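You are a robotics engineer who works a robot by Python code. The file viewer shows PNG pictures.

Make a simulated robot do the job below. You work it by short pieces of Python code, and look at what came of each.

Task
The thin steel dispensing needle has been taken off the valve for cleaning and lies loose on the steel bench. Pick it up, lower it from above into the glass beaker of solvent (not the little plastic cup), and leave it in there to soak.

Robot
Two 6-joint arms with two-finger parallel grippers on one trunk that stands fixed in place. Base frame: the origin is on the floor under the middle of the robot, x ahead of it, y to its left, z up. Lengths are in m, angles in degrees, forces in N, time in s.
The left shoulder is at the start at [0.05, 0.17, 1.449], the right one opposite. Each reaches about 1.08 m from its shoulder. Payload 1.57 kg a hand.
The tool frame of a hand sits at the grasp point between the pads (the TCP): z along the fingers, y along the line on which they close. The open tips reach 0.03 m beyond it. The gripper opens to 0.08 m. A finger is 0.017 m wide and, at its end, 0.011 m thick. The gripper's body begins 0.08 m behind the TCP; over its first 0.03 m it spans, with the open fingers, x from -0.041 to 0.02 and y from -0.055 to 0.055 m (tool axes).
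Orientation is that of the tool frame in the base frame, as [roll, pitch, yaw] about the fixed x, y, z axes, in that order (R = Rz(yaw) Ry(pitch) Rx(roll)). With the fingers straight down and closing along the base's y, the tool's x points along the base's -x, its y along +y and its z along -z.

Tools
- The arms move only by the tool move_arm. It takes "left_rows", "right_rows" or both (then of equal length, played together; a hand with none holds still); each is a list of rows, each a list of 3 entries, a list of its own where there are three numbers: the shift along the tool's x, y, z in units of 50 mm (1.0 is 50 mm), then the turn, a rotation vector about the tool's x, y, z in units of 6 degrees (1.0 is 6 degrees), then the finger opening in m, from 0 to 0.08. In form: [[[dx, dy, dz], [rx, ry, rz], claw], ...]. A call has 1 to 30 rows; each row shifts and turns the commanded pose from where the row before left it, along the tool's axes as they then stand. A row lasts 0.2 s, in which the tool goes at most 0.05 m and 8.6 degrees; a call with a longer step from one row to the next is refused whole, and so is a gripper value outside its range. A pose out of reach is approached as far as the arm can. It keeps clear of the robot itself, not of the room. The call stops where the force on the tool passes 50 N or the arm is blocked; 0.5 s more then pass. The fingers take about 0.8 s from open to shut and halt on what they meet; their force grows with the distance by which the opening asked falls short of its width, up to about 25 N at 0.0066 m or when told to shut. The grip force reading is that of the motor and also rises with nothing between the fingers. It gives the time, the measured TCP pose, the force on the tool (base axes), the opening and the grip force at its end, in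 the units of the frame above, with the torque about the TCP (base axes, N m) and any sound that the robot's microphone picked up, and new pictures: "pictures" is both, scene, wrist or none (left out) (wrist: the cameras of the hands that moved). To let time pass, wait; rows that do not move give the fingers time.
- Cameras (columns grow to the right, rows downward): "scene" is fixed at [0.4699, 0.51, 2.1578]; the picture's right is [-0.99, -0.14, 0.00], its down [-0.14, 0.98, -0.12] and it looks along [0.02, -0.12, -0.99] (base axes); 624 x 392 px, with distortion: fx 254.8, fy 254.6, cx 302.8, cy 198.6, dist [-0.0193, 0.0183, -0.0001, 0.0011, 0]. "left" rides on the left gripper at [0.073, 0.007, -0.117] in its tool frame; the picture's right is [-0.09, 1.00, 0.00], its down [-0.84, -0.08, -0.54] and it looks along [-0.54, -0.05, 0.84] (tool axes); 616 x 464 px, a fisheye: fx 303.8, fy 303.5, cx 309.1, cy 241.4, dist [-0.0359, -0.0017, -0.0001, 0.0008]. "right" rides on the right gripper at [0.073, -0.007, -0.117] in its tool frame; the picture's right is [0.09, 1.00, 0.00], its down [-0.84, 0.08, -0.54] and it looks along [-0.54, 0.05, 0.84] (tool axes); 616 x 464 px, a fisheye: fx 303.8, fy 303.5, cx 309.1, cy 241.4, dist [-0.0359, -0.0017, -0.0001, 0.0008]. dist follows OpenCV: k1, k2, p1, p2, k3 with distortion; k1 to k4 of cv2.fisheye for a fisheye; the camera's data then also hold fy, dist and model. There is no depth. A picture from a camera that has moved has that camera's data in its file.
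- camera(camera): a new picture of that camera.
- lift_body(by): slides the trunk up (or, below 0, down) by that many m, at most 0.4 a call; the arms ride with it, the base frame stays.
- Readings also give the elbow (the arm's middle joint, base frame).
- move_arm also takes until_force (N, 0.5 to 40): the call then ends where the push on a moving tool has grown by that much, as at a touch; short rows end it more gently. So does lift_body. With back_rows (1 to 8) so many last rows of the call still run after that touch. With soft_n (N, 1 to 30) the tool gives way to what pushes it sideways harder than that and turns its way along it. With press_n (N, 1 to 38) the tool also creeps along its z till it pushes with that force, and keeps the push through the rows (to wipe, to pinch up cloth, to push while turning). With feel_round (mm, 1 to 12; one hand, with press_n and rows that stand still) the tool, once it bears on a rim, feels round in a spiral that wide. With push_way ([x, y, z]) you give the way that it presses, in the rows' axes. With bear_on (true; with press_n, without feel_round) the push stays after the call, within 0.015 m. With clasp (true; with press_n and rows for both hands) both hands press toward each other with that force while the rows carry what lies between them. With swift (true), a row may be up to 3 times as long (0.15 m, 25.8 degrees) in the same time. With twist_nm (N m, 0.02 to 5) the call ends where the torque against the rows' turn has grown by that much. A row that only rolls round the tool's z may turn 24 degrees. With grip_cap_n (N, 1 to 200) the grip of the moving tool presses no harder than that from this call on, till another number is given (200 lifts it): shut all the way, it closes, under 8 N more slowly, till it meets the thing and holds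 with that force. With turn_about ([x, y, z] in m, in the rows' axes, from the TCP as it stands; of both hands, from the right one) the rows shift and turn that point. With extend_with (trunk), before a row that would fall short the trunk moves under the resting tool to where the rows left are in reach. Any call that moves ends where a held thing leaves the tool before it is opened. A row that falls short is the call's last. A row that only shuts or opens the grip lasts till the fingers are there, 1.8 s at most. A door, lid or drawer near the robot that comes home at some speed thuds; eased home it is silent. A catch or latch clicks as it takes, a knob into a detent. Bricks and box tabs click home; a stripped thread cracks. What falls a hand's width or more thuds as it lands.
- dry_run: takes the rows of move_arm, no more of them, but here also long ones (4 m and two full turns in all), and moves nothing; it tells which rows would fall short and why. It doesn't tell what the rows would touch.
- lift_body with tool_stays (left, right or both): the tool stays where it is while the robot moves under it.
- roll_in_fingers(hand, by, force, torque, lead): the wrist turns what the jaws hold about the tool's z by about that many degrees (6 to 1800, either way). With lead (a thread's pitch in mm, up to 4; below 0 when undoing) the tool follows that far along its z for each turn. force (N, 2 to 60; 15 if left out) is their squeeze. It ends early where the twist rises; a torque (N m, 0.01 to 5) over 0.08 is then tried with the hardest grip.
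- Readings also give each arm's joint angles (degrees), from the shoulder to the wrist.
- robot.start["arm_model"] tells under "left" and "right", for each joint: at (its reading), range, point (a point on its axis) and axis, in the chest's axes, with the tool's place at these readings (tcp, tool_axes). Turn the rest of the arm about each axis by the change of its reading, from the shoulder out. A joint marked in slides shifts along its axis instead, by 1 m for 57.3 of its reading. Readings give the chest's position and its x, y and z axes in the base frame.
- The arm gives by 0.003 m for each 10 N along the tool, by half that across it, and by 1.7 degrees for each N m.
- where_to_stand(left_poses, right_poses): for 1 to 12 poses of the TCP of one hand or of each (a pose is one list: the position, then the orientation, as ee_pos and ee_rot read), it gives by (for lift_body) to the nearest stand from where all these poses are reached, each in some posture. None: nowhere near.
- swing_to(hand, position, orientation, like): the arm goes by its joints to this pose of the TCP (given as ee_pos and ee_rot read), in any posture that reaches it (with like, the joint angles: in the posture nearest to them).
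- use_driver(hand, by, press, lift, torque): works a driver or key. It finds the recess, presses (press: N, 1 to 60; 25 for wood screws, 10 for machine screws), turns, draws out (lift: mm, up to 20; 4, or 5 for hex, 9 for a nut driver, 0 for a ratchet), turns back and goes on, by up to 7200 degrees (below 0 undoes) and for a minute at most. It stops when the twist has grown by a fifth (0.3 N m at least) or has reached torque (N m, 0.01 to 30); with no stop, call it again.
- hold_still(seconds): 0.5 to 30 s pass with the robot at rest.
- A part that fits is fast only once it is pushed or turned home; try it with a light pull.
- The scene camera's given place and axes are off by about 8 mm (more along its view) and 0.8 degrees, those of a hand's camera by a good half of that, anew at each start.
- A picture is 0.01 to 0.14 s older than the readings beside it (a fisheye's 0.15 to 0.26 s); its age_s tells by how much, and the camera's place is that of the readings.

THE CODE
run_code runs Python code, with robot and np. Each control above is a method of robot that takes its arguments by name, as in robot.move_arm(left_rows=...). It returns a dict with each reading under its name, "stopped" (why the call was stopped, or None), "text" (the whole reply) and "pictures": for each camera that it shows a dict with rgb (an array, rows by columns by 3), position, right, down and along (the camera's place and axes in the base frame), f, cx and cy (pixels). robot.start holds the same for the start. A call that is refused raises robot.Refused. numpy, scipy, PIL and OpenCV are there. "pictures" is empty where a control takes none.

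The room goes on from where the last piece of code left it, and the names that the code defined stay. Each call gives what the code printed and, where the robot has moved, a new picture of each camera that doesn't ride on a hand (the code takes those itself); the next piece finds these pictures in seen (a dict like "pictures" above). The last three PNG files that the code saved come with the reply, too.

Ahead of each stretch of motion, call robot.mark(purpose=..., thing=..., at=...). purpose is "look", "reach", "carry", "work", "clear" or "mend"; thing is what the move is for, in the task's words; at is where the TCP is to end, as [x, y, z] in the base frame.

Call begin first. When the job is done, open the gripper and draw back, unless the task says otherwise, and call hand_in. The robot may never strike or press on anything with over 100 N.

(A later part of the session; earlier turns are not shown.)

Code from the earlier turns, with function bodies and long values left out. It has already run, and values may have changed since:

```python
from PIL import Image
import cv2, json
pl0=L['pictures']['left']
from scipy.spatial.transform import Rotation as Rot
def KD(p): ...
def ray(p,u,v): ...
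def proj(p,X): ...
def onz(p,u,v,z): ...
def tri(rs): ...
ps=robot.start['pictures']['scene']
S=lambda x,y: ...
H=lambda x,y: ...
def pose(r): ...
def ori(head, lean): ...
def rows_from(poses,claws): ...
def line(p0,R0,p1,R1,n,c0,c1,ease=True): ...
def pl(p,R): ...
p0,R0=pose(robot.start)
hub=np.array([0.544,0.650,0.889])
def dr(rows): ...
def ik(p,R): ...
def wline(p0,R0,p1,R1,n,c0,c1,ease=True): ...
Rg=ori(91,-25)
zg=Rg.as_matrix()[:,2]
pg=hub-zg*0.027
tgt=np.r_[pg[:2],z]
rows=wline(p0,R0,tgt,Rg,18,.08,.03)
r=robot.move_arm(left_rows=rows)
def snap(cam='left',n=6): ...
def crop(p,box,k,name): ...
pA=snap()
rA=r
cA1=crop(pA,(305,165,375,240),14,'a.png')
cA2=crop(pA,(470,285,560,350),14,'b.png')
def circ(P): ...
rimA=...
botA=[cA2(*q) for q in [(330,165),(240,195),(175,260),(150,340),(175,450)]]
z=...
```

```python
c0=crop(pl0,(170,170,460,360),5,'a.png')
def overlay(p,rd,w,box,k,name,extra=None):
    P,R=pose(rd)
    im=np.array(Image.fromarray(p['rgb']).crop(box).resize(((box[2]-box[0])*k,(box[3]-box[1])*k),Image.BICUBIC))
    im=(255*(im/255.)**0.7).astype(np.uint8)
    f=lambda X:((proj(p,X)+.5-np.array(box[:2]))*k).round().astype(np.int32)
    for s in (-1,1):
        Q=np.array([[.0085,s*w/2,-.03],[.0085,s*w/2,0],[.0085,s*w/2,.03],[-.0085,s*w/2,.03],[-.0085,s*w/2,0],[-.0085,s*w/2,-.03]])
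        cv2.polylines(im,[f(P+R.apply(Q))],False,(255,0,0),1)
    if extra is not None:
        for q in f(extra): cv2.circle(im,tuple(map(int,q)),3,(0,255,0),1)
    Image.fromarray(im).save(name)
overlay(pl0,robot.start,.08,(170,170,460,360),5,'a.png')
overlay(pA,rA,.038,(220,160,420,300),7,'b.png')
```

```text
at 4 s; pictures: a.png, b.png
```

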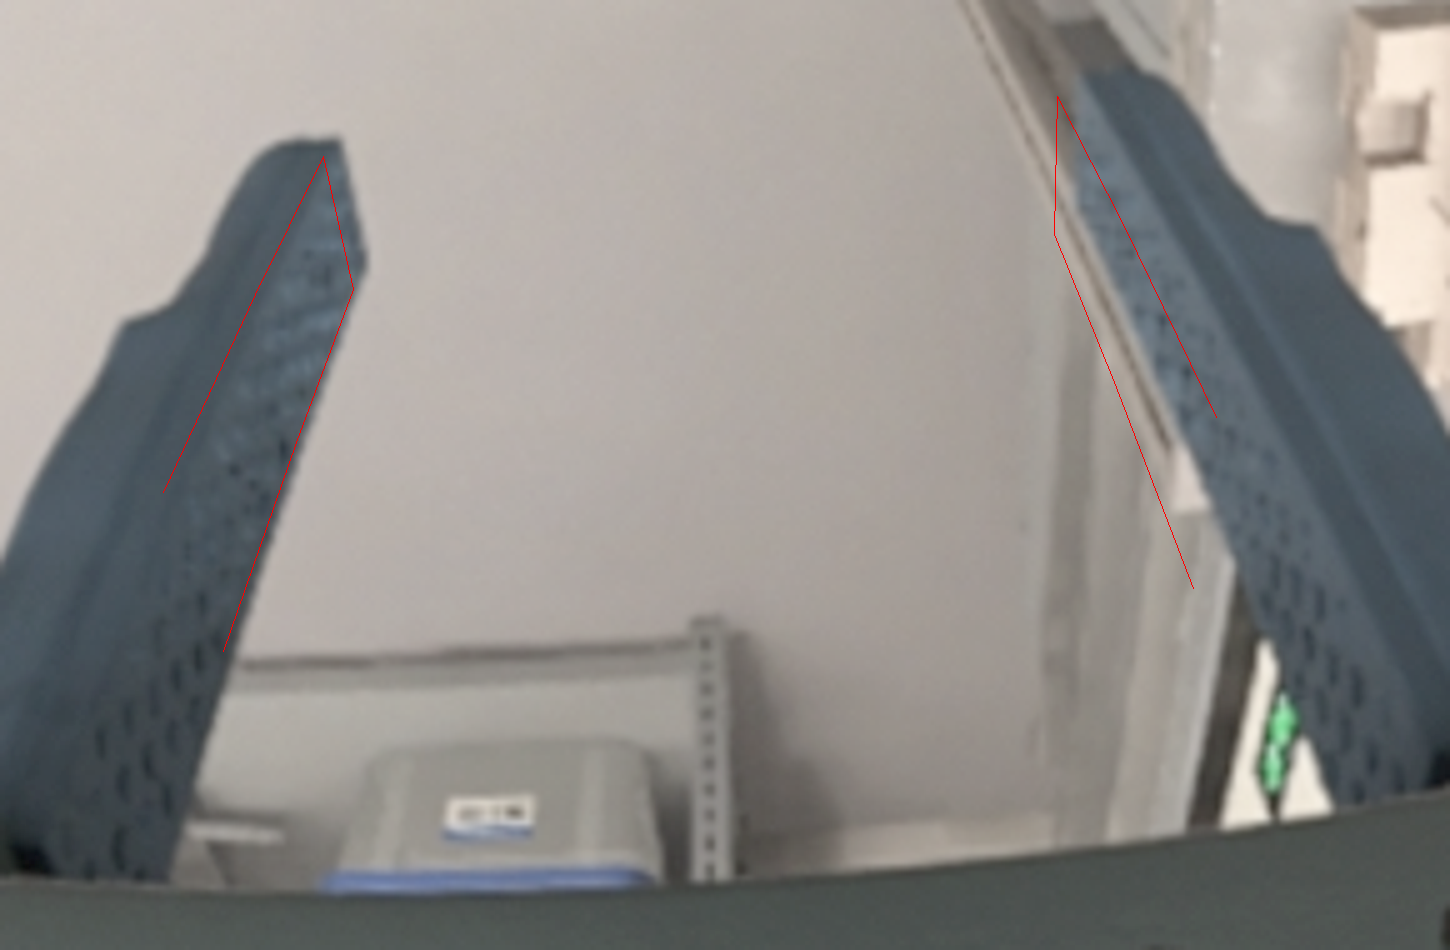

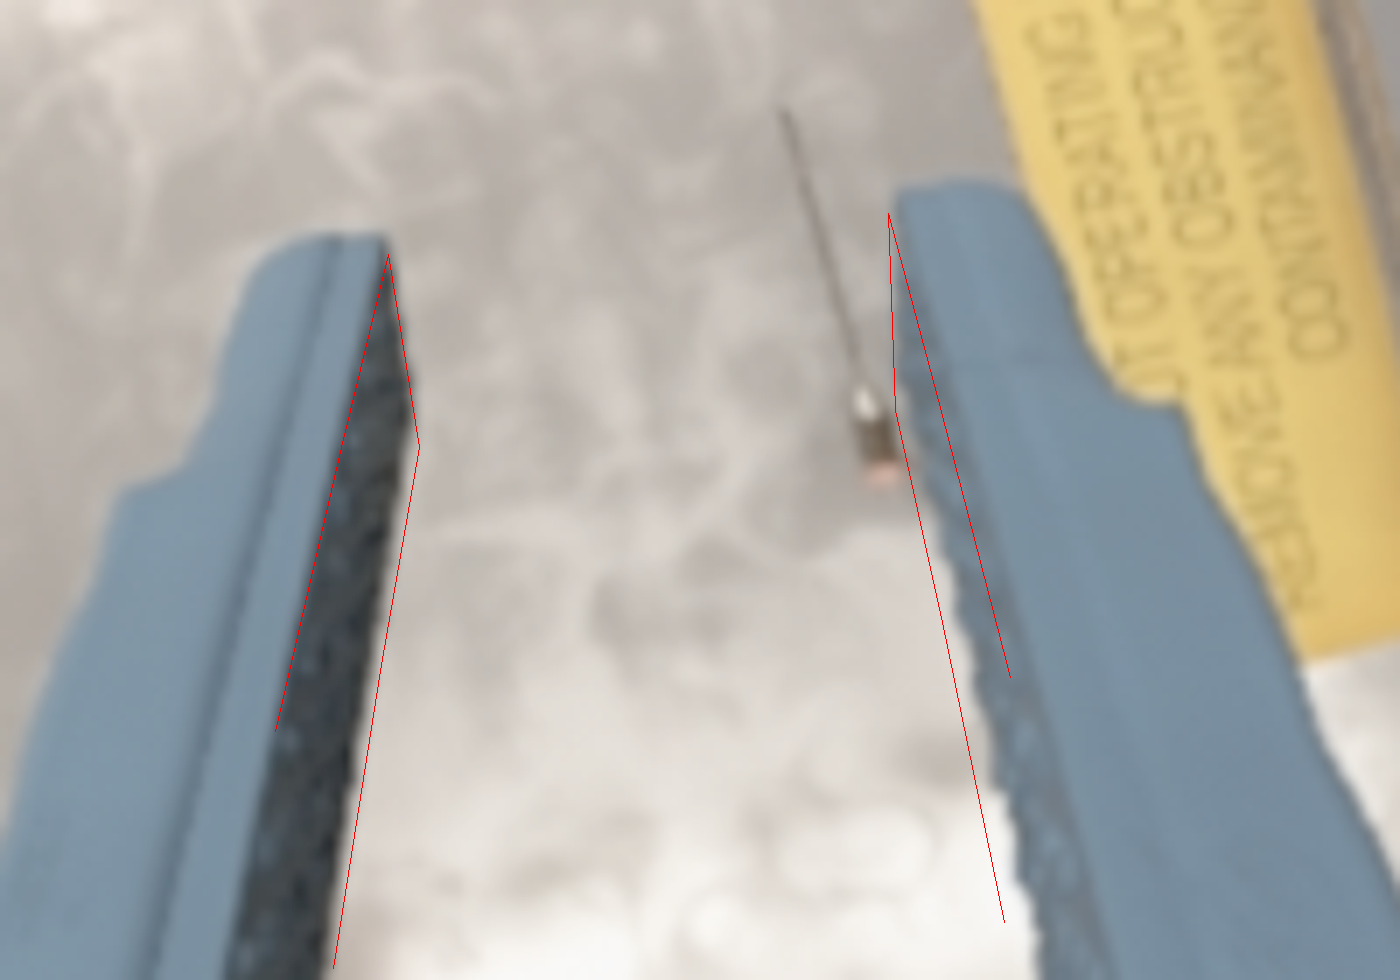

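```python
def cam_in_tool(p,rd):
    P,R=pose(rd); return R.inv().apply(p['position']-P),R.inv().apply(p['along']),R.inv().apply(p['right'])
print(cam_in_tool(pl0,robot.start));print(cam_in_tool(pA,rA))
def level_target(rd,xy,R):
    P,Rc=pose(rd); Wz=(P-Rc.apply([0,0,.22]))[2]
    return np.r_[xy,Wz+R.apply([0,0,.22])[2]]
Rg=ori(90,-22)
corner=np.array([0.5511,0.6395,0.9007])
pg=corner-Rg.apply([-.0085,0,.03]); print(pg)
P,R=pose(r)
rows=wline(P,R,level_target(r,pg[:2],Rg),Rg,4,.038,.03)
print(dr(rows))
robot.mark(purpose='reach',thing='dispensing needle',at=list(map(float,pg)))
r=robot.move_arm(left_rows=rows); print(r['text'])
if np.linalg.norm(pose(r)[0][:2]-pg[:2])<0.012:
    pB=snap(); rB=r
    r=robot.lift_body(by=float(0.975-r['left_ee_pos'][2])); print(r['text'])
    pC=snap(); rC=r
    Image.fromarray(pB['rgb']).resize((1232,928),Image.BICUBIC).save('a.png')
    Image.fromarray(pC['rgb']).resize((1232,928),Image.BICUBIC).save('b.png')
```

```text
(array([ 0.0736,  0.0077, -0.118 ]), array([-0.5408, -0.0516,  0.8396]), array([-0.0909,  0.9959,  0.0027]))
(array([ 0.0726,  0.0054, -0.1173]), array([-0.5394, -0.0508,  0.8405]), array([-0.0915,  0.9958,  0.0015]))
[0.5511 0.6429 0.9317]
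every row is in reach
t: 5.5
left_ee_pos: [0.5515, 0.6416, 1.2432]
left_ee_rot: [179.8, -21.9, -90.2]
left_wrist_force: [0.2, 0.3, 0.6]
left_wrist_torque: [0.0, -0.01, 0.01]
left_grip_width: 0.029
left_gripper_force: 0.1
left_joint angles: [47.8, 0.0, 8.8, 11.0, 15.0, -106.1, 44.2]
left_elbow: [0.4829, 0.6485, 1.4496]
right_ee_pos: [0.7939, -0.1679, 1.2268]
right_ee_rot: [-179.9, -0.1, 180.0]
right_wrist_force: [-0.4, -0.7, 0.2]
right_wrist_torque: [0.0, 0.0, 0.01]
right_grip_width: 0.08
right_gripper_force: 0.0
right_joint angles: [0.0, 0.0, 8.8, 10.8, 0.0, -90.0, 0.0]
right_elbow: [0.692, -0.1721, 1.4502]
left joints allow a turn about the tool's z of: [210.0, -120.0]
trunk travel left (down, up): [-0.954, 0.016]
chest position: [0.0016, 0.0012, 1.4479]
chest axes: [[1.0, 0.0, -0.0014], [0.0, 1.0, -0.0008], [0.0014, 0.0008, 1.0]]
t: 8.9
left_ee_pos: [0.5512, 0.6419, 0.9753]
left_ee_rot: [-179.9, -22.2, -90.1]
left_wrist_force: [0.0, 0.3, 0.4]
left_wrist_torque: [0.02, -0.01, -0.01]
left_grip_width: 0.029
left_gripper_force: 0.1
left_joint angles: [47.9, 0.0, 8.8, 11.0, 15.2, -106.3, 44.1]
left_elbow: [0.4791, 0.6502, 1.1826]
right_ee_pos: [0.7925, -0.1694, 0.9588]
right_ee_rot: [-179.9, -0.1, 180.0]
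right_wrist_force: [0.3, 0.2, -0.3]
right_wrist_torque: [0.0, -0.01, -0.03]
right_grip_width: 0.08
right_gripper_force: 0.1
right_joint angles: [0.0, 0.0, 8.8, 10.8, 0.0, -90.0, 0.0]
right_elbow: [0.6911, -0.1697, 1.1815]
trunk travel left (down, up): [-0.686, 0.284]
chest position: [0.0022, 0.0009, 1.1794]
chest axes: [[1.0, 0.0, -0.0014], [0.0, 1.0, -0.0008], [0.0014, 0.0008, 1.0]]
at 9 s; pictures: scene, a.png, b.png
```

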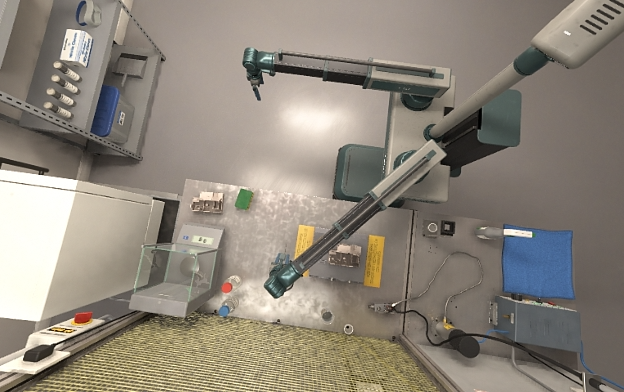

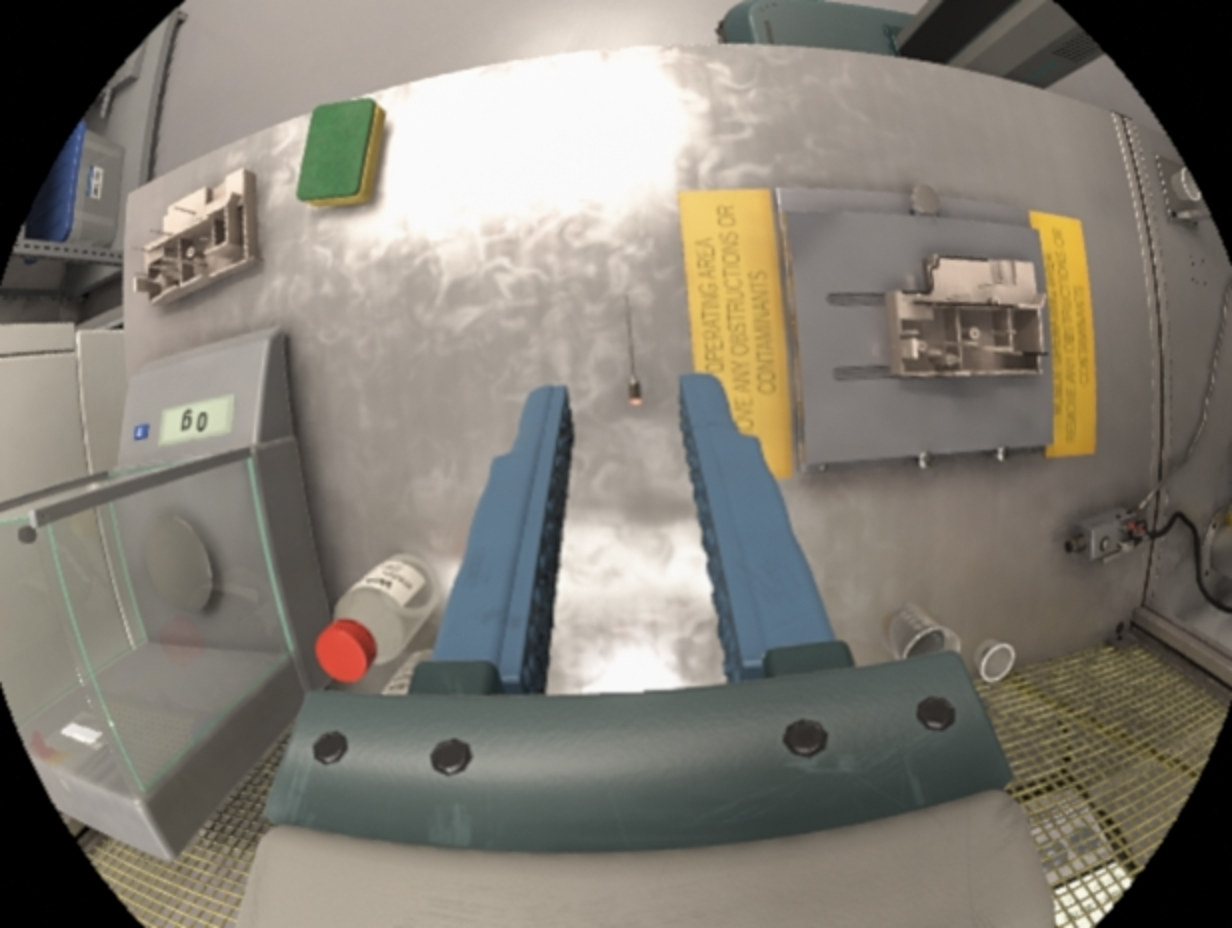

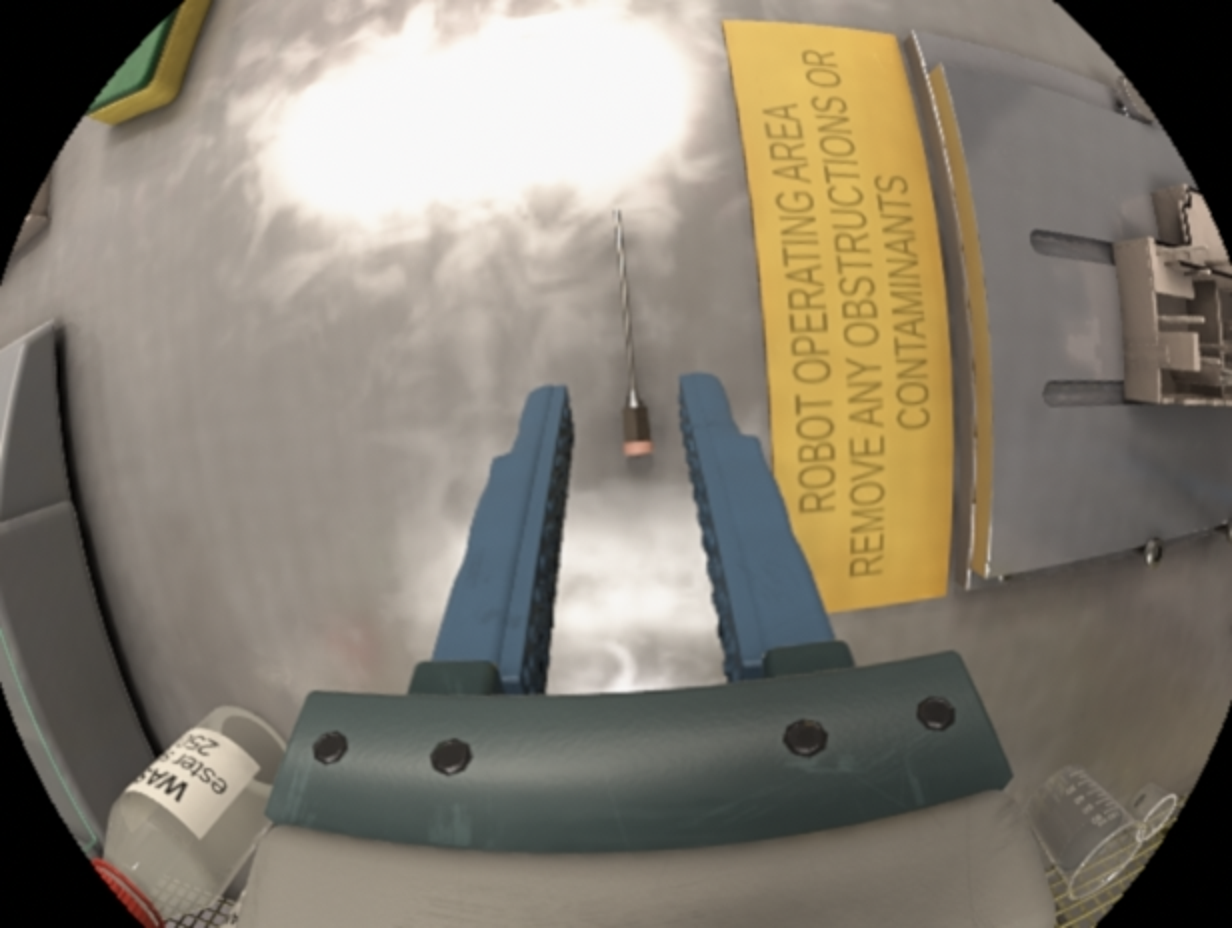

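```python
for n,a,b in [('y1',(679,191),(723,20)),('y2',(770,189),(896,35)),('y3',(791,477),(946,596)),('tip',(627,294),(617,210)),('slot1',(827,299),(1030,240)),('slot2',(832,373),(1043,393))]:
    print(n,tri([ray(pB,*H(*a)),ray(pC,*H(*b))]))
cC1=crop(pC,(270,175,360,245),14,'a.png')
cC2=crop(pC,(505,370,600,460),11,'b.png')
overlay(pC,rC,.029,(270,175,360,245),14,'c.png')
print(cam_in_tool(pC,rC),pC['position'])
```

```text
y1 (array([0.4996, 0.4736, 0.8944]), [np.float64(0.0006292473308048255), np.float64(0.000629247330804755)])
y2 (array([0.4243, 0.4755, 0.8975]), [np.float64(0.000935509297177735), np.float64(0.0009355092971776861)])
y3 (array([0.43  , 0.7136, 0.9064]), [np.float64(0.000142267983048332), np.float64(0.00014226798304821324)])
tip (array([0.5496, 0.5565, 0.8851]), [np.float64(0.00042849204353576927), np.float64(0.00042849204353584864)])
slot1 (array([0.3945, 0.5736, 0.9212]), [np.float64(0.0009050020990095831), np.float64(0.000905002099009597)])
slot2 (array([0.3966, 0.6319, 0.9241]), [np.float64(0.0008486334122976159), np.float64(0.000848633412297402)])
(array([ 0.0724,  0.0048, -0.1181]), array([-0.5389, -0.0472,  0.8411]), array([-0.0914,  0.9957, -0.0026])) [0.5462 0.6195 1.112 ]
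at 9 s; pictures: a.png, b.png, c.png
```

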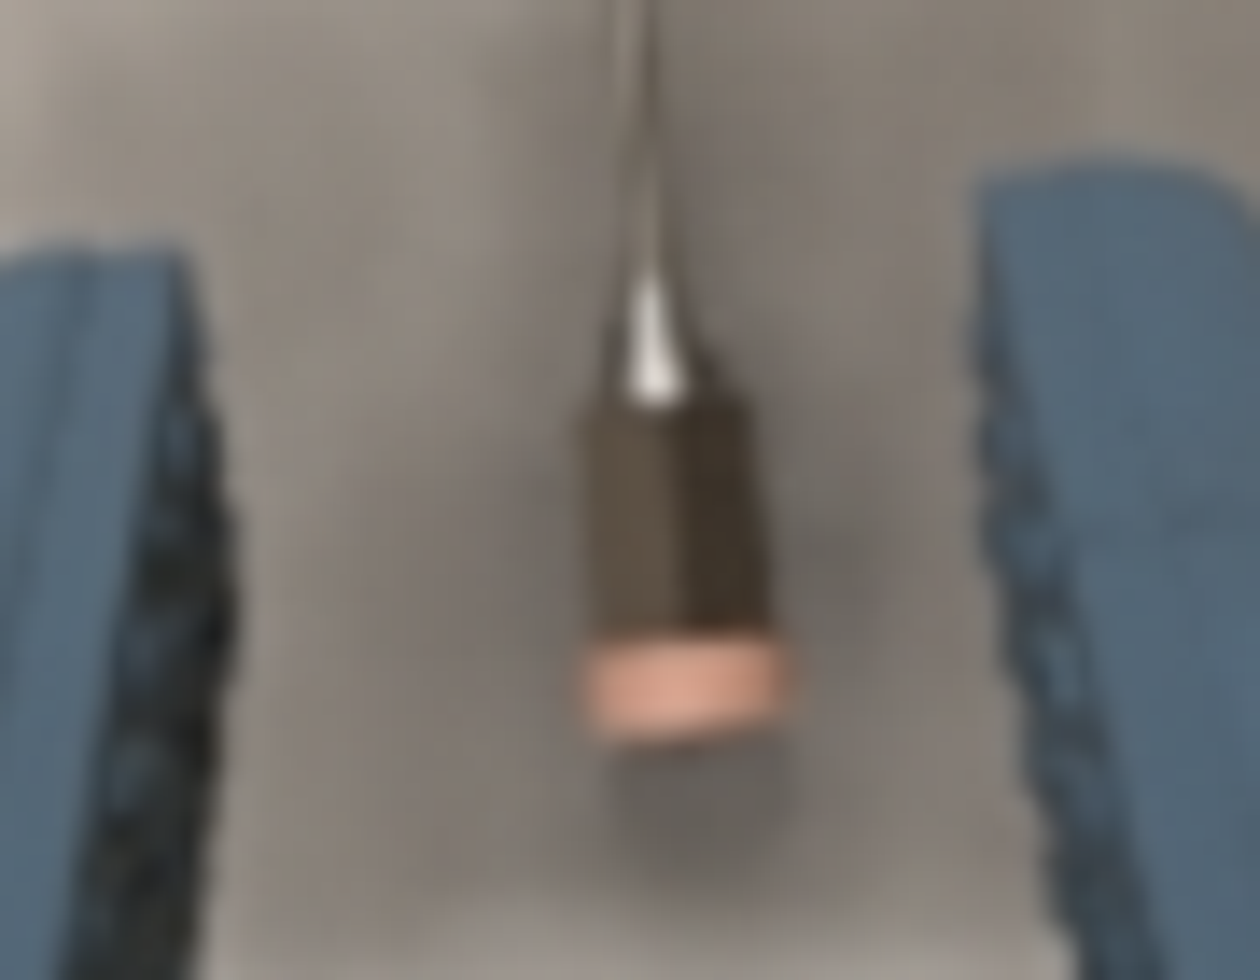

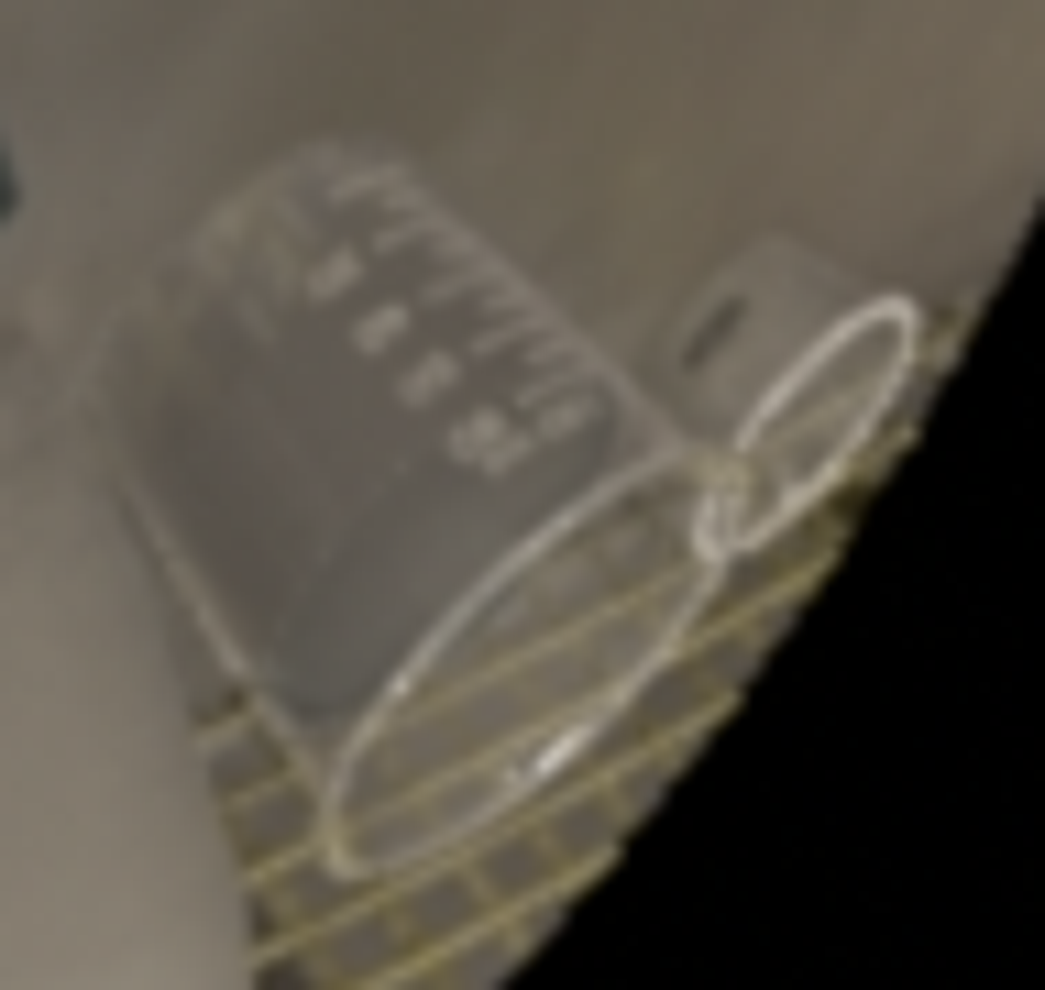

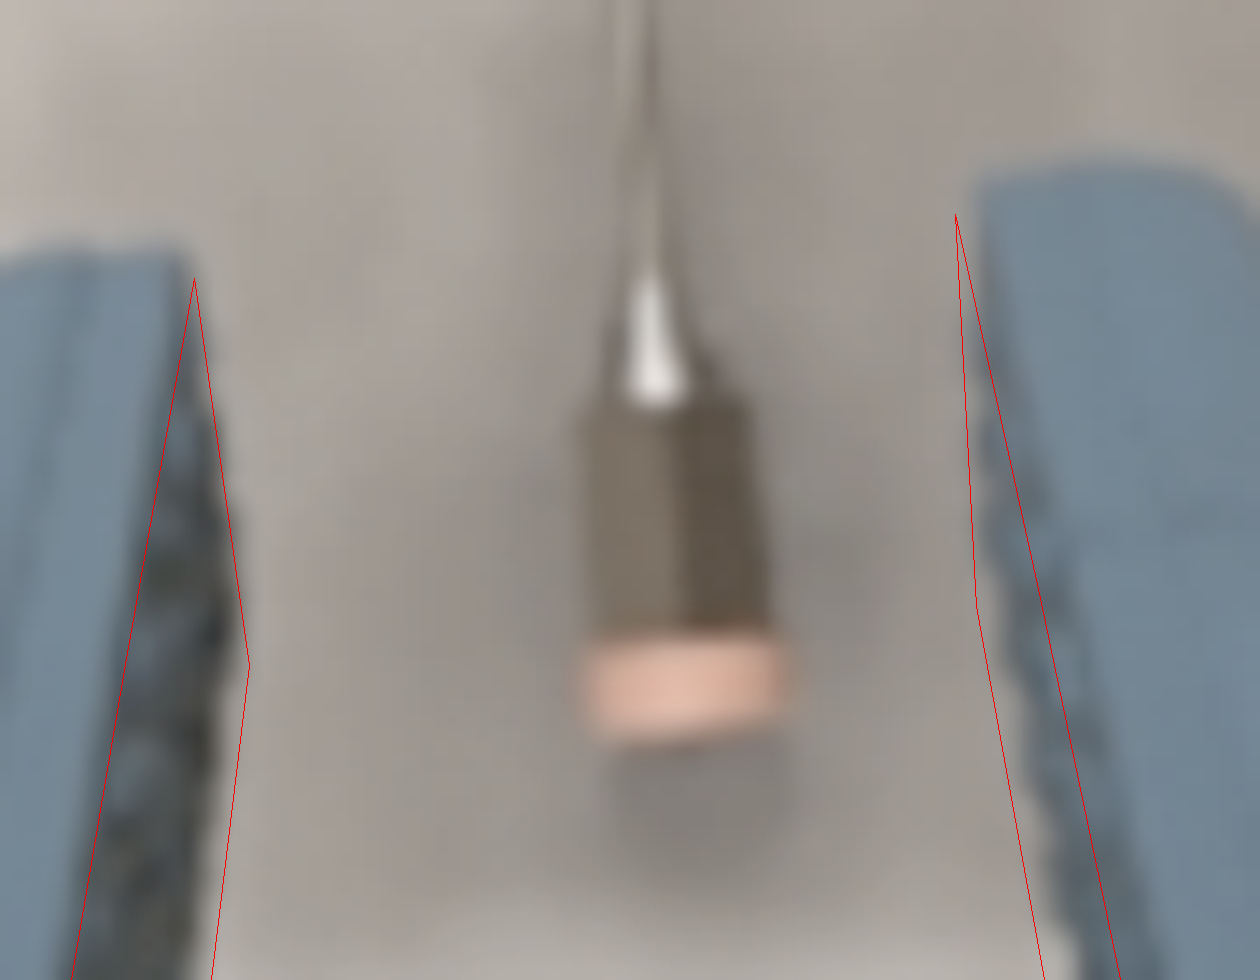

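```python
from scipy.optimize import least_squares
def corr(p,x):
    M=np.stack([p['right'],p['down'],p['along']],1); M2=M@Rot.from_rotvec(x[:3]).as_matrix()
    q=dict(p);q['right'],q['down'],q['along']=M2.T;q['position']=p['position']+M@x[3:6];return q
obs={'y1':[(pA,H(695,236)),(pB,H(679,191)),(pC,H(723,20))],'y2':[(pA,H(783,215)),(pB,H(770,189)),(pC,H(896,35))],'y3':[(pA,H(854,499)),(pB,H(791,477)),(pC,H(946,596))],'tip':[(pA,cA1(372,145)),(pB,H(627,294)),(pC,H(617,210))],'y4':[(pA,H(1085,178)),(pB,H(1080,218))],'y5':[(pA,H(1136,411)),(pB,H(1095,453))]}
fing=[(pC,rC,[.0085,-.015,.03],cC1(183,245)),(pC,rC,[.0085,.015,.03],cC1(972,178)),(pl0,robot.start,[.0085,-.04,.03],c0(340,137)),(pl0,robot.start,[.0085,.04,.03],c0(1076,74)),(pA,rA,[.0085,-.0193,.03],(220+385/7-.5,160+233/7-.5)),(pA,rA,[.0085,.0193,.03],(220+896/7-.5,160+188/7-.5))]
def res(x):
    out=[]
    for i,(k,v) in enumerate(obs.items()):
        X=np.r_[x[7+2*i:9+2*i],x[6]+(.002 if k=='tip' else 0)]
        for p,uv in v: out+=list(proj(corr(p,x),X)[0]-uv)
    for p,rd,Q,uv in fing:
        P,R=pose(rd); out+=list((proj(corr(p,x),P+R.apply(Q))[0]-uv)/2)
    return np.r_[out,x[:3]/.008,x[3:6]/.003]
x0=np.r_[np.zeros(6),.9,np.concatenate([onz(v[0][0],*v[0][1],.9)[:2] for v in obs.values()])]
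sol=least_squares(res,x0);xc=sol.x;print(np.degrees(xc[:3]),xc[3:7],np.std(sol.fun))
qC=corr(pC,xc);qA=corr(pA,xc);zb=xc[6]
for n,uv in [('hex0',(665,405)),('hex1',(683,640)),('end',(692,735))]: print(n,onz(qC,*cC1(*uv),zb+.006))
print('tip',onz(qC,*H(617,210),zb+.002))
P,R=pose(rC);print('corner',P+R.apply([-.0085,0,.03]))
rimC=[cC2(*q) for q in [(670,455),(570,515),(470,605),(400,690),(340,790),(340,865),(420,855),(545,765),(650,665),(715,570)]]
for z in (.96,.965,.97,.975): print(z,circ(np.array([onz(qA,*q,z) for q in rimA])),circ(np.array([onz(qC,*q,z) for q in rimC])))
```

```text
[-0.3005  0.4542 -0.0332] [-0.002   0.0009 -0.      0.8982] 0.47541308471917665
hex0 [0.5494 0.6338 0.9042]
hex1 [0.5494 0.6454 0.9042]
end [0.5494 0.6502 0.9042]
tip [0.5496 0.5626 0.9002]
corner [0.5512 0.6384 0.9443]
0.96 (array([0.3104, 0.8725]), np.float64(0.028157733493695672), np.float64(0.0004363218256066519)) (array([0.3073, 0.8784]), np.float64(0.028118609744663296), np.float64(0.0006987647419570229))
0.965 (array([0.3133, 0.8689]), np.float64(0.027822224337040343), np.float64(0.00043112289978513283)) (array([0.3152, 0.8699]), np.float64(0.0271950633984551), np.float64(0.0006758140473763024))
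0.97 (array([0.3162, 0.8653]), np.float64(0.02748671518037919), np.float64(0.00042592397396356375)) (array([0.3231, 0.8614]), np.float64(0.026271517052264926), np.float64(0.0006528633527955858))
0.975 (array([0.3191, 0.8617]), np.float64(0.02715120602375901), np.float64(0.00042072504814208065)) (array([0.331 , 0.8529]), np.float64(0.025347970706064076), np.float64(0.0006299126582148618))
at 9 s; pictures: none, as the robot has not moved
```

```python
P,R=pose(r)
d=np.array([-0.0017,0.0055,0])
robot.mark(purpose='reach',thing='dispensing needle',at=[0.5495,0.6474,0.9305])
r=robot.move_arm(left_rows=line(P,R,P+d,R,1,.03,.024)); print(r['left_ee_pos'],r['left_ee_rot'],r['stopped'])
P,R=pose(r); cz=(P+R.apply([-.0085,0,.03]))[2]
r=robot.lift_body(by=float(0.8995-cz),until_force=3); print(r['text'])
pD=snap(); rD=r
cD=crop(pD,(260,160,370,250),11,'a.png')
Image.fromarray(pD['rgb']).resize((1232,928),Image.BICUBIC).save('b.png')
P,R=pose(r);print(P+R.apply([-.0085,0,.03]))
```

```text
[0.5486, 0.6459, 0.9742] [-179.9, -22.2, -90.1] None
t: 13.5
left_ee_pos: [0.5488, 0.6469, 0.9312]
left_ee_rot: [-179.9, -22.2, -90.1]
left_wrist_force: [-0.5, 0.4, -0.3]
left_wrist_torque: [0.02, 0.0, 0.01]
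left_grip_width: 0.0241
left_gripper_force: 0.1
left_joint angles: [48.3, 0.0, 8.9, 11.1, 15.1, -106.4, 43.8]
left_elbow: [0.4813, 0.6525, 1.139]
right_ee_pos: [0.7938, -0.1688, 0.9157]
right_ee_rot: [-179.9, -0.1, 180.0]
right_wrist_force: [0.6, -0.2, -0.1]
right_wrist_torque: [-0.01, 0.03, 0.02]
right_grip_width: 0.08
right_gripper_force: 0.1
right_joint angles: [0.0, 0.0, 8.8, 10.8, 0.0, -90.0, 0.0]
right_elbow: [0.6915, -0.1695, 1.1395]
trunk travel left (down, up): [-0.642, 0.328]
chest position: [0.0018, 0.0015, 1.1368]
chest axes: [[1.0, 0.0, -0.0014], [0.0, 1.0, -0.0008], [0.0014, 0.0008, 1.0]]
[0.5488 0.6434 0.9002]
at 14 s; pictures: scene, a.png, b.png
```

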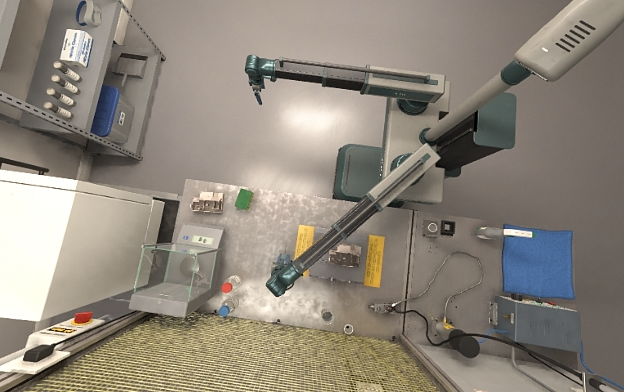

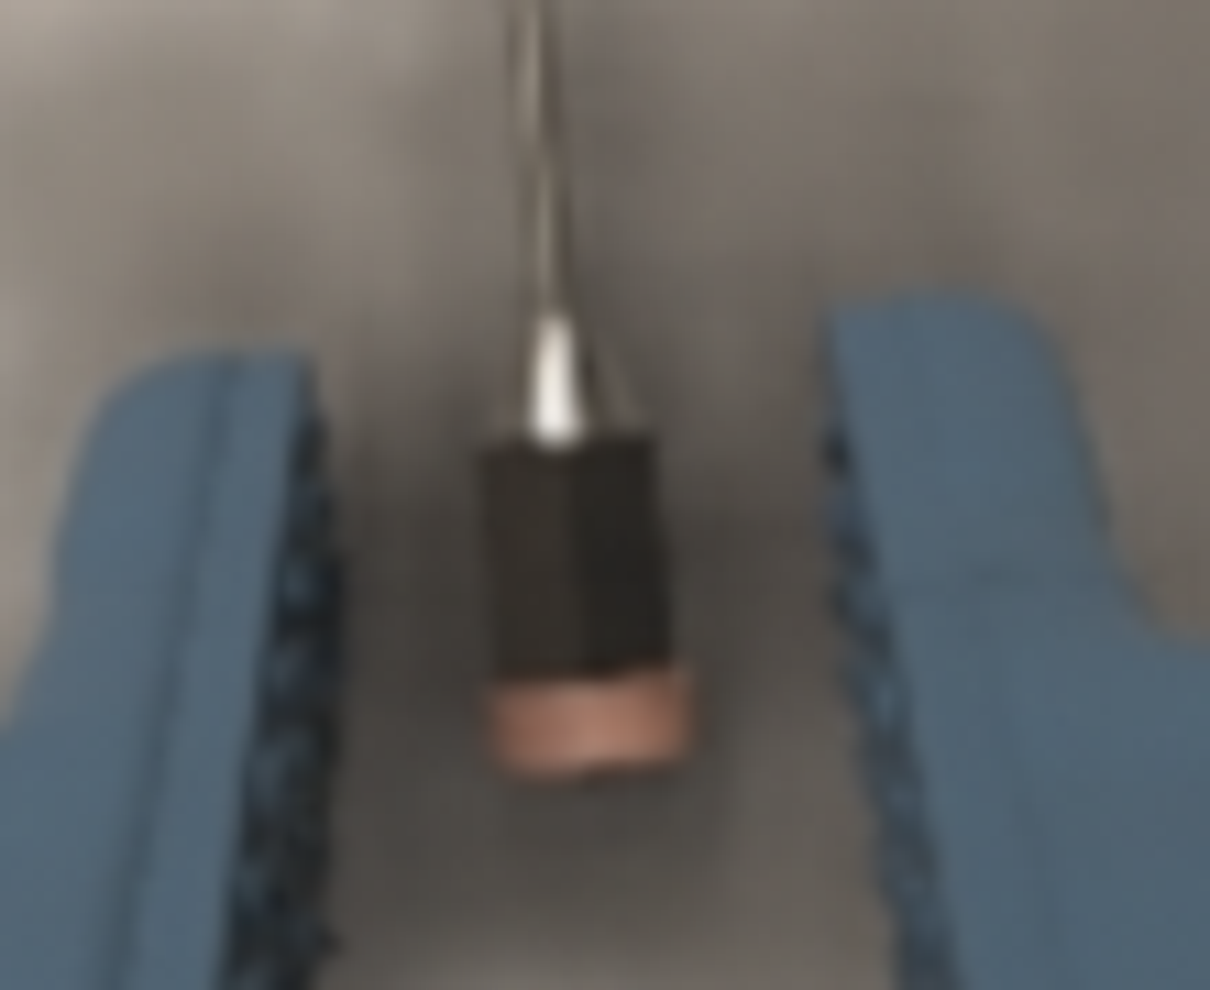

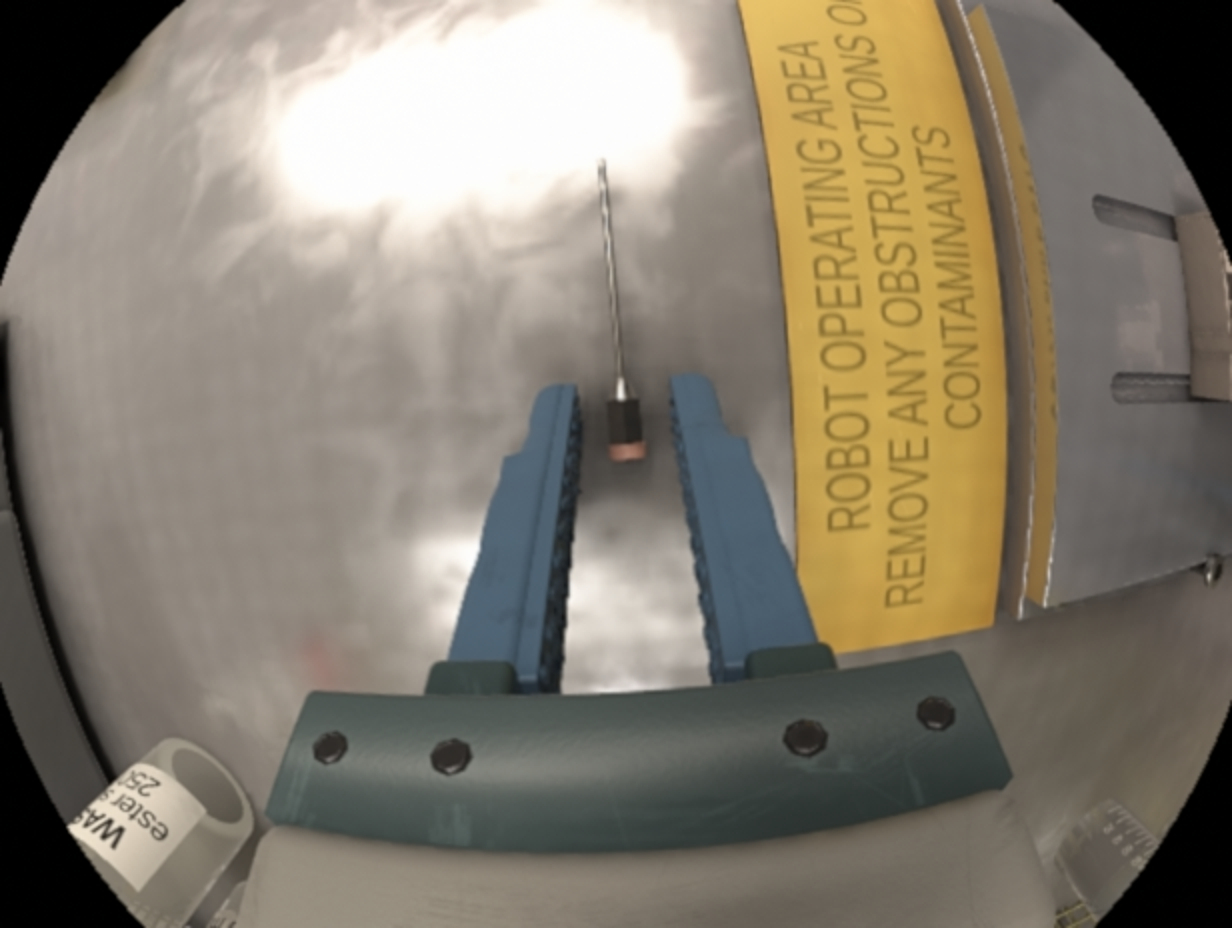

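```python
# plane sweep on the flat yellow label between the hand pictures
def ortho(p,z,xr=(0.43,0.495),yr=(0.52,0.71),s=0.0004):
    xs,ys=np.meshgrid(np.arange(*xr,s),np.arange(*yr,s));X=np.c_[xs.ravel(),ys.ravel(),np.full(xs.size,z)]
    uv=proj(p,X).astype(np.float32).reshape(*xs.shape,2)
    g=cv2.remap(p['rgb'][...,0].astype(np.float32),uv[...,0],uv[...,1],cv2.INTER_CUBIC)
    return g-cv2.GaussianBlur(g,(0,0),12)
qD=corr(pD,xc);qB=corr(pB,xc)
for nm,q in (('A',qA),('B',qB),('C',qC)):
    a=ortho(q,.9);b=ortho(qD,.9)
    if nm!='C': b=cv2.GaussianBlur(b,(0,0),2.2)
    cc,W=cv2.findTransformECC(a,b,np.eye(2,3,dtype=np.float32),cv2.MOTION_AFFINE,(3,200,1e-7))
    sc=W[1,1];hD=qD['position'][2]-.9;hq=q['position'][2]-.9
    print(nm,cc,W.ravel(),'z',.9+(sc-1)/(1/hD-1/hq))
print(cam_in_tool(qD,rD), qD['position'])
```

```text
A 0.629557202353118 [ 0.994   0.0042 -0.4658 -0.0076  0.9889  5.3743] z 0.8971451428786135
B 0.5487514989071751 [0.9948 0.0023 2.4283 0.0034 0.9888 2.3617] z 0.8971215557977313
C 0.919790511719079 [ 0.9938  0.0016  0.801  -0.0013  0.9938  2.2132] z 0.8950595296492642
(array([ 0.0718,  0.0032, -0.1183]), array([-0.5442, -0.0389,  0.838 ]), array([-0.0877,  0.9961, -0.0107])) [0.5453 0.6252 1.0678]
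at 14 s; pictures: none, as the robot has not moved
```

```python
robot.mark(purpose='reach',thing='dispensing needle',at=[0.549,0.647,0.929])
r=robot.lift_body(by=-0.0022,until_force=2); print(r['text'])
P,R=pose(r);print(P+R.apply([-.0085,0,.03]))
```

```text
t: 14.4
left_ee_pos: [0.5489, 0.6464, 0.9307]
left_ee_rot: [-179.9, -22.2, -90.1]
left_wrist_force: [0.2, 0.6, 2.4]
left_wrist_torque: [0.03, -0.04, 0.05]
left_grip_width: 0.0241
left_gripper_force: 0.1
left_joint angles: [48.2, 0.0, 8.9, 11.0, 15.2, -106.4, 43.8]
left_elbow: [0.4813, 0.6525, 1.139]
right_ee_pos: [0.794, -0.1685, 0.9152]
right_ee_rot: [-180.0, -0.1, 180.0]
right_wrist_force: [-0.1, 0.2, -0.2]
right_wrist_torque: [0.02, -0.05, -0.02]
right_grip_width: 0.08
right_gripper_force: 0.0
right_joint angles: [0.0, 0.0, 8.8, 10.8, 0.0, -90.0, 0.0]
right_elbow: [0.6947, -0.1695, 1.1376]
trunk travel left (down, up): [-0.642, 0.328]
chest position: [0.0019, 0.0014, 1.135]
chest axes: [[1.0, 0.0, -0.0013], [0.0, 1.0, -0.0008], [0.0013, 0.0008, 1.0]]
stopped: the force on the tool changed by as much as was asked; the commanded pose is now the measured one
[0.5489 0.6429 0.8997]
at 14 s; pictures: scene
```

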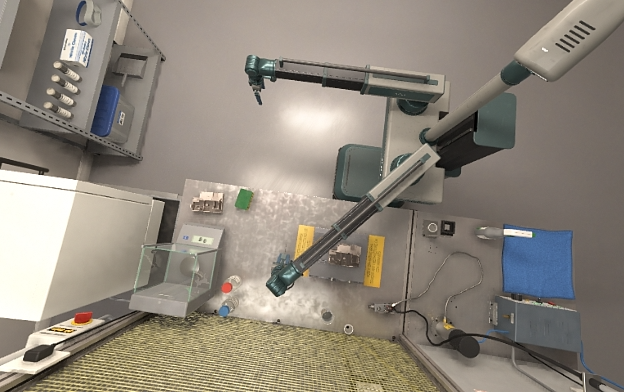

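```python
robot.mark(purpose='reach',thing='dispensing needle',at=list(r['left_ee_pos']))
r=robot.move_arm(left_rows=[[[0,0,0],[0,0,0],0.0]],grip_cap_n=12); print(r['text'])
pE=snap(); rE=r
cE=crop(pE,(240,60,390,260),6,'a.png')
```

```text
t: 16.0
left_ee_pos: [0.5497, 0.6459, 0.9303]
left_ee_rot: [179.9, -22.4, -90.1]
left_wrist_force: [-0.5, -0.1, -0.2]
left_mean force: [0.18, 0.46, 1.43]
left_wrist_torque: [-0.02, 0.02, -0.01]
left_grip_width: 0.0096
left_gripper_force: 14.0
left_joint angles: [48.3, 0.0, 8.9, 11.0, 15.2, -106.4, 43.9]
left_elbow: [0.4813, 0.6525, 1.139]
right_ee_pos: [0.7937, -0.1694, 0.915]
right_ee_rot: [-179.9, -0.1, 180.0]
right_wrist_force: [0.4, -0.3, -0.8]
right_mean force: [-0.02, 0.22, -0.17]
right_wrist_torque: [0.0, 0.02, 0.03]
right_grip_width: 0.08
right_gripper_force: 0.2
right_joint angles: [0.0, 0.0, 8.8, 10.8, 0.0, -90.0, 0.0]
right_elbow: [0.6947, -0.1695, 1.1376]
left joints allow a turn about the tool's z of: [210.0, -120.0]
trunk travel left (down, up): [-0.642, 0.328]
chest position: [0.002, 0.0014, 1.1351]
chest axes: [[1.0, 0.0, -0.0014], [0.0, 1.0, -0.0008], [0.0014, 0.0008, 1.0]]
at 16 s; pictures: scene, a.png
```

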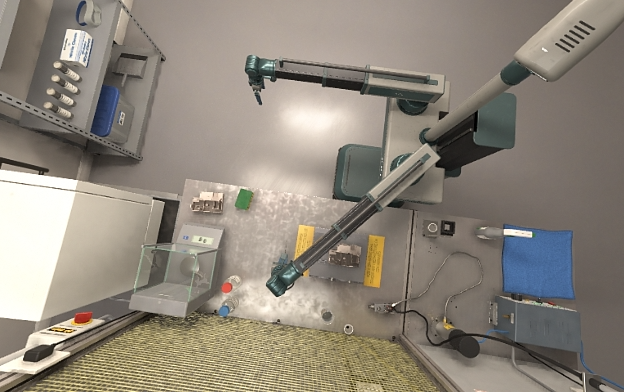

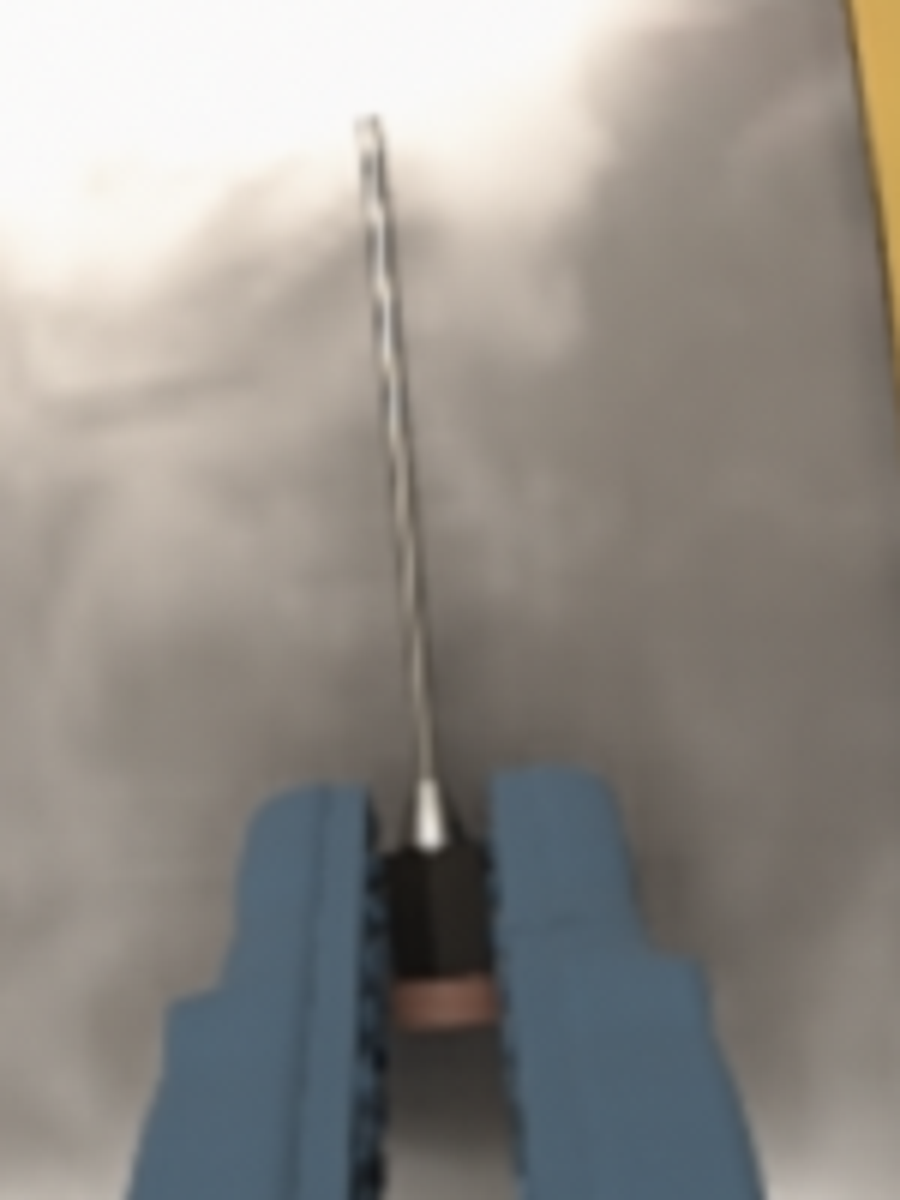

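```python
P,R=pose(rE); qE=corr(pE,xc)
tipT=R.inv().apply(onz(qE,*cE(368,116),0.902)+[0,0,.002]-P); hubT=R.inv().apply(onz(qE,*cE(440,912),0.903)+[0,0,.002]-P)
print(tipT,hubT,np.linalg.norm(tipT-hubT))
bk=np.array([0.315,0.868])
Rb=ori(69,52)
mid=(tipT+hubT)/2; mid[1]=0
pf=np.r_[bk-Rb.apply(mid)[:2],0.905-Rb.apply(tipT)[2]]
print(pf,pf+Rb.apply(tipT),pf+Rb.apply(hubT),pf+Rb.apply([.0085,0,.03]),pf+Rb.apply([.073,0,-.117]),ik(pf,Rb))
robot.mark(purpose='carry',thing='dispensing needle',at=list(map(float,pf)))
r=robot.lift_body(by=0.11); print(r['text'])
pF=snap(); rF=r
cF=crop(pF,(240,60,390,260),6,'a.png')
P,R=pose(r)
rows=wline(P,R,level_target(r,pf[:2],Rb),Rb,18,0,0)
print(dr(rows))
for row in rows:
    P=P+R.apply(np.array(row[0])*.05);R=R*Rot.from_rotvec(np.array(row[1])*6,degrees=True)
    print(P+R.apply(tipT),ik(P,R))
```

```text
[0.0671 0.0004 0.0561] [-0.0031  0.0009  0.0261] 0.07627627475760305
[0.3105 0.8562 0.9924] [0.3112 0.859  0.905 ] [0.3177 0.8774 0.9787] [0.317  0.8733 0.9672] [0.2613 0.7281 1.0069] [ 69.221    0.5619   1.1278   0.2828 -38.0005  -0.3589]
t: 17.8
left_ee_pos: [0.5497, 0.6449, 1.0412]
left_ee_rot: [179.9, -22.4, -90.1]
left_wrist_force: [0.1, 0.0, -0.5]
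left_wrist_torque: [0.03, 0.0, -0.03]
left_grip_width: 0.0096
left_gripper_force: 14.1
left_joint angles: [48.3, 0.0, 8.9, 11.0, 15.2, -106.4, 43.9]
left_elbow: [0.4796, 0.6539, 1.2455]
right_ee_pos: [0.7945, -0.1691, 1.0256]
right_ee_rot: [-179.9, -0.1, 180.0]
right_wrist_force: [-0.6, -0.4, 0.5]
right_wrist_torque: [-0.01, 0.0, 0.0]
right_grip_width: 0.08
right_gripper_force: 0.1
right_joint angles: [0.0, 0.0, 8.8, 10.8, 0.0, -90.0, 0.0]
right_elbow: [0.6926, -0.1721, 1.2446]
trunk travel left (down, up): [-0.752, 0.218]
chest position: [0.0015, 0.0009, 1.2462]
chest axes: [[1.0, 0.0, -0.0016], [0.0, 1.0, -0.0009], [0.0016, 0.0009, 1.0]]
every row is in reach
[0.5395 0.5701 1.0082] [  48.6575    0.7441    1.2446   13.5914 -104.8552   42.3435]
[0.5278 0.5812 1.0003] [  49.3008    0.735     1.2446   11.5953 -102.6061   40.3844]
[0.5142 0.5947 0.9919] [ 50.0791   0.7244   1.2446   9.3994 -99.8584  38.1745]
[0.4992 0.6106 0.9836] [ 50.9858   0.7127   1.2446   7.1152 -96.6368  35.7936]
[0.4833 0.6286 0.9759] [ 52.0137   0.7      1.2446   4.8441 -92.9759  33.3078]
[0.4668 0.6483 0.9694] [ 53.155    0.6867   1.2446   2.6746 -88.9217  30.7671]
[0.45   0.6695 0.9645] [ 54.4001   0.673    1.2446   0.6819 -84.531   28.2055]
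[0.4333 0.6915 0.9617] [ 55.7372   0.6593   1.2446  -1.0712 -79.8713  25.6412]
[0.4169 0.714  0.961 ] [ 57.1517   0.6458   1.2446  -2.5328 -75.0192  23.079 ]
[0.401  0.7363 0.9627] [ 58.626    0.6326   1.2446  -3.6604 -70.0592  20.5132]
[0.3858 0.758  0.9666] [ 60.1385   0.6201   1.2446  -4.4195 -65.0826  17.9308]
[0.3715 0.7784 0.9724] [ 61.6637   0.6084   1.2446  -4.7851 -60.1857  15.3157]
[0.3582 0.7973 0.9798] [ 63.1725   0.5977   1.2446  -4.7434 -55.4683  12.6547]
[0.3461 0.8142 0.9883] [ 64.6318   0.588    1.2446  -4.298  -51.0319   9.9456]
[0.3351 0.8289 0.9973] [ 66.0055   0.5795   1.2446  -3.479  -46.9764   7.2085]
[0.3256 0.8413 1.0063] [ 67.255    0.5723   1.2446  -2.3545 -43.3968   4.4989]
[0.3175 0.8514 1.0147] [ 68.3403   0.5664   1.2446  -1.0427 -40.3797   1.9223]
[0.3112 0.859  1.0218] [ 69.221    0.5619   1.2446   0.2828 -38.0005  -0.3589]
at 18 s; pictures: scene, a.png
```

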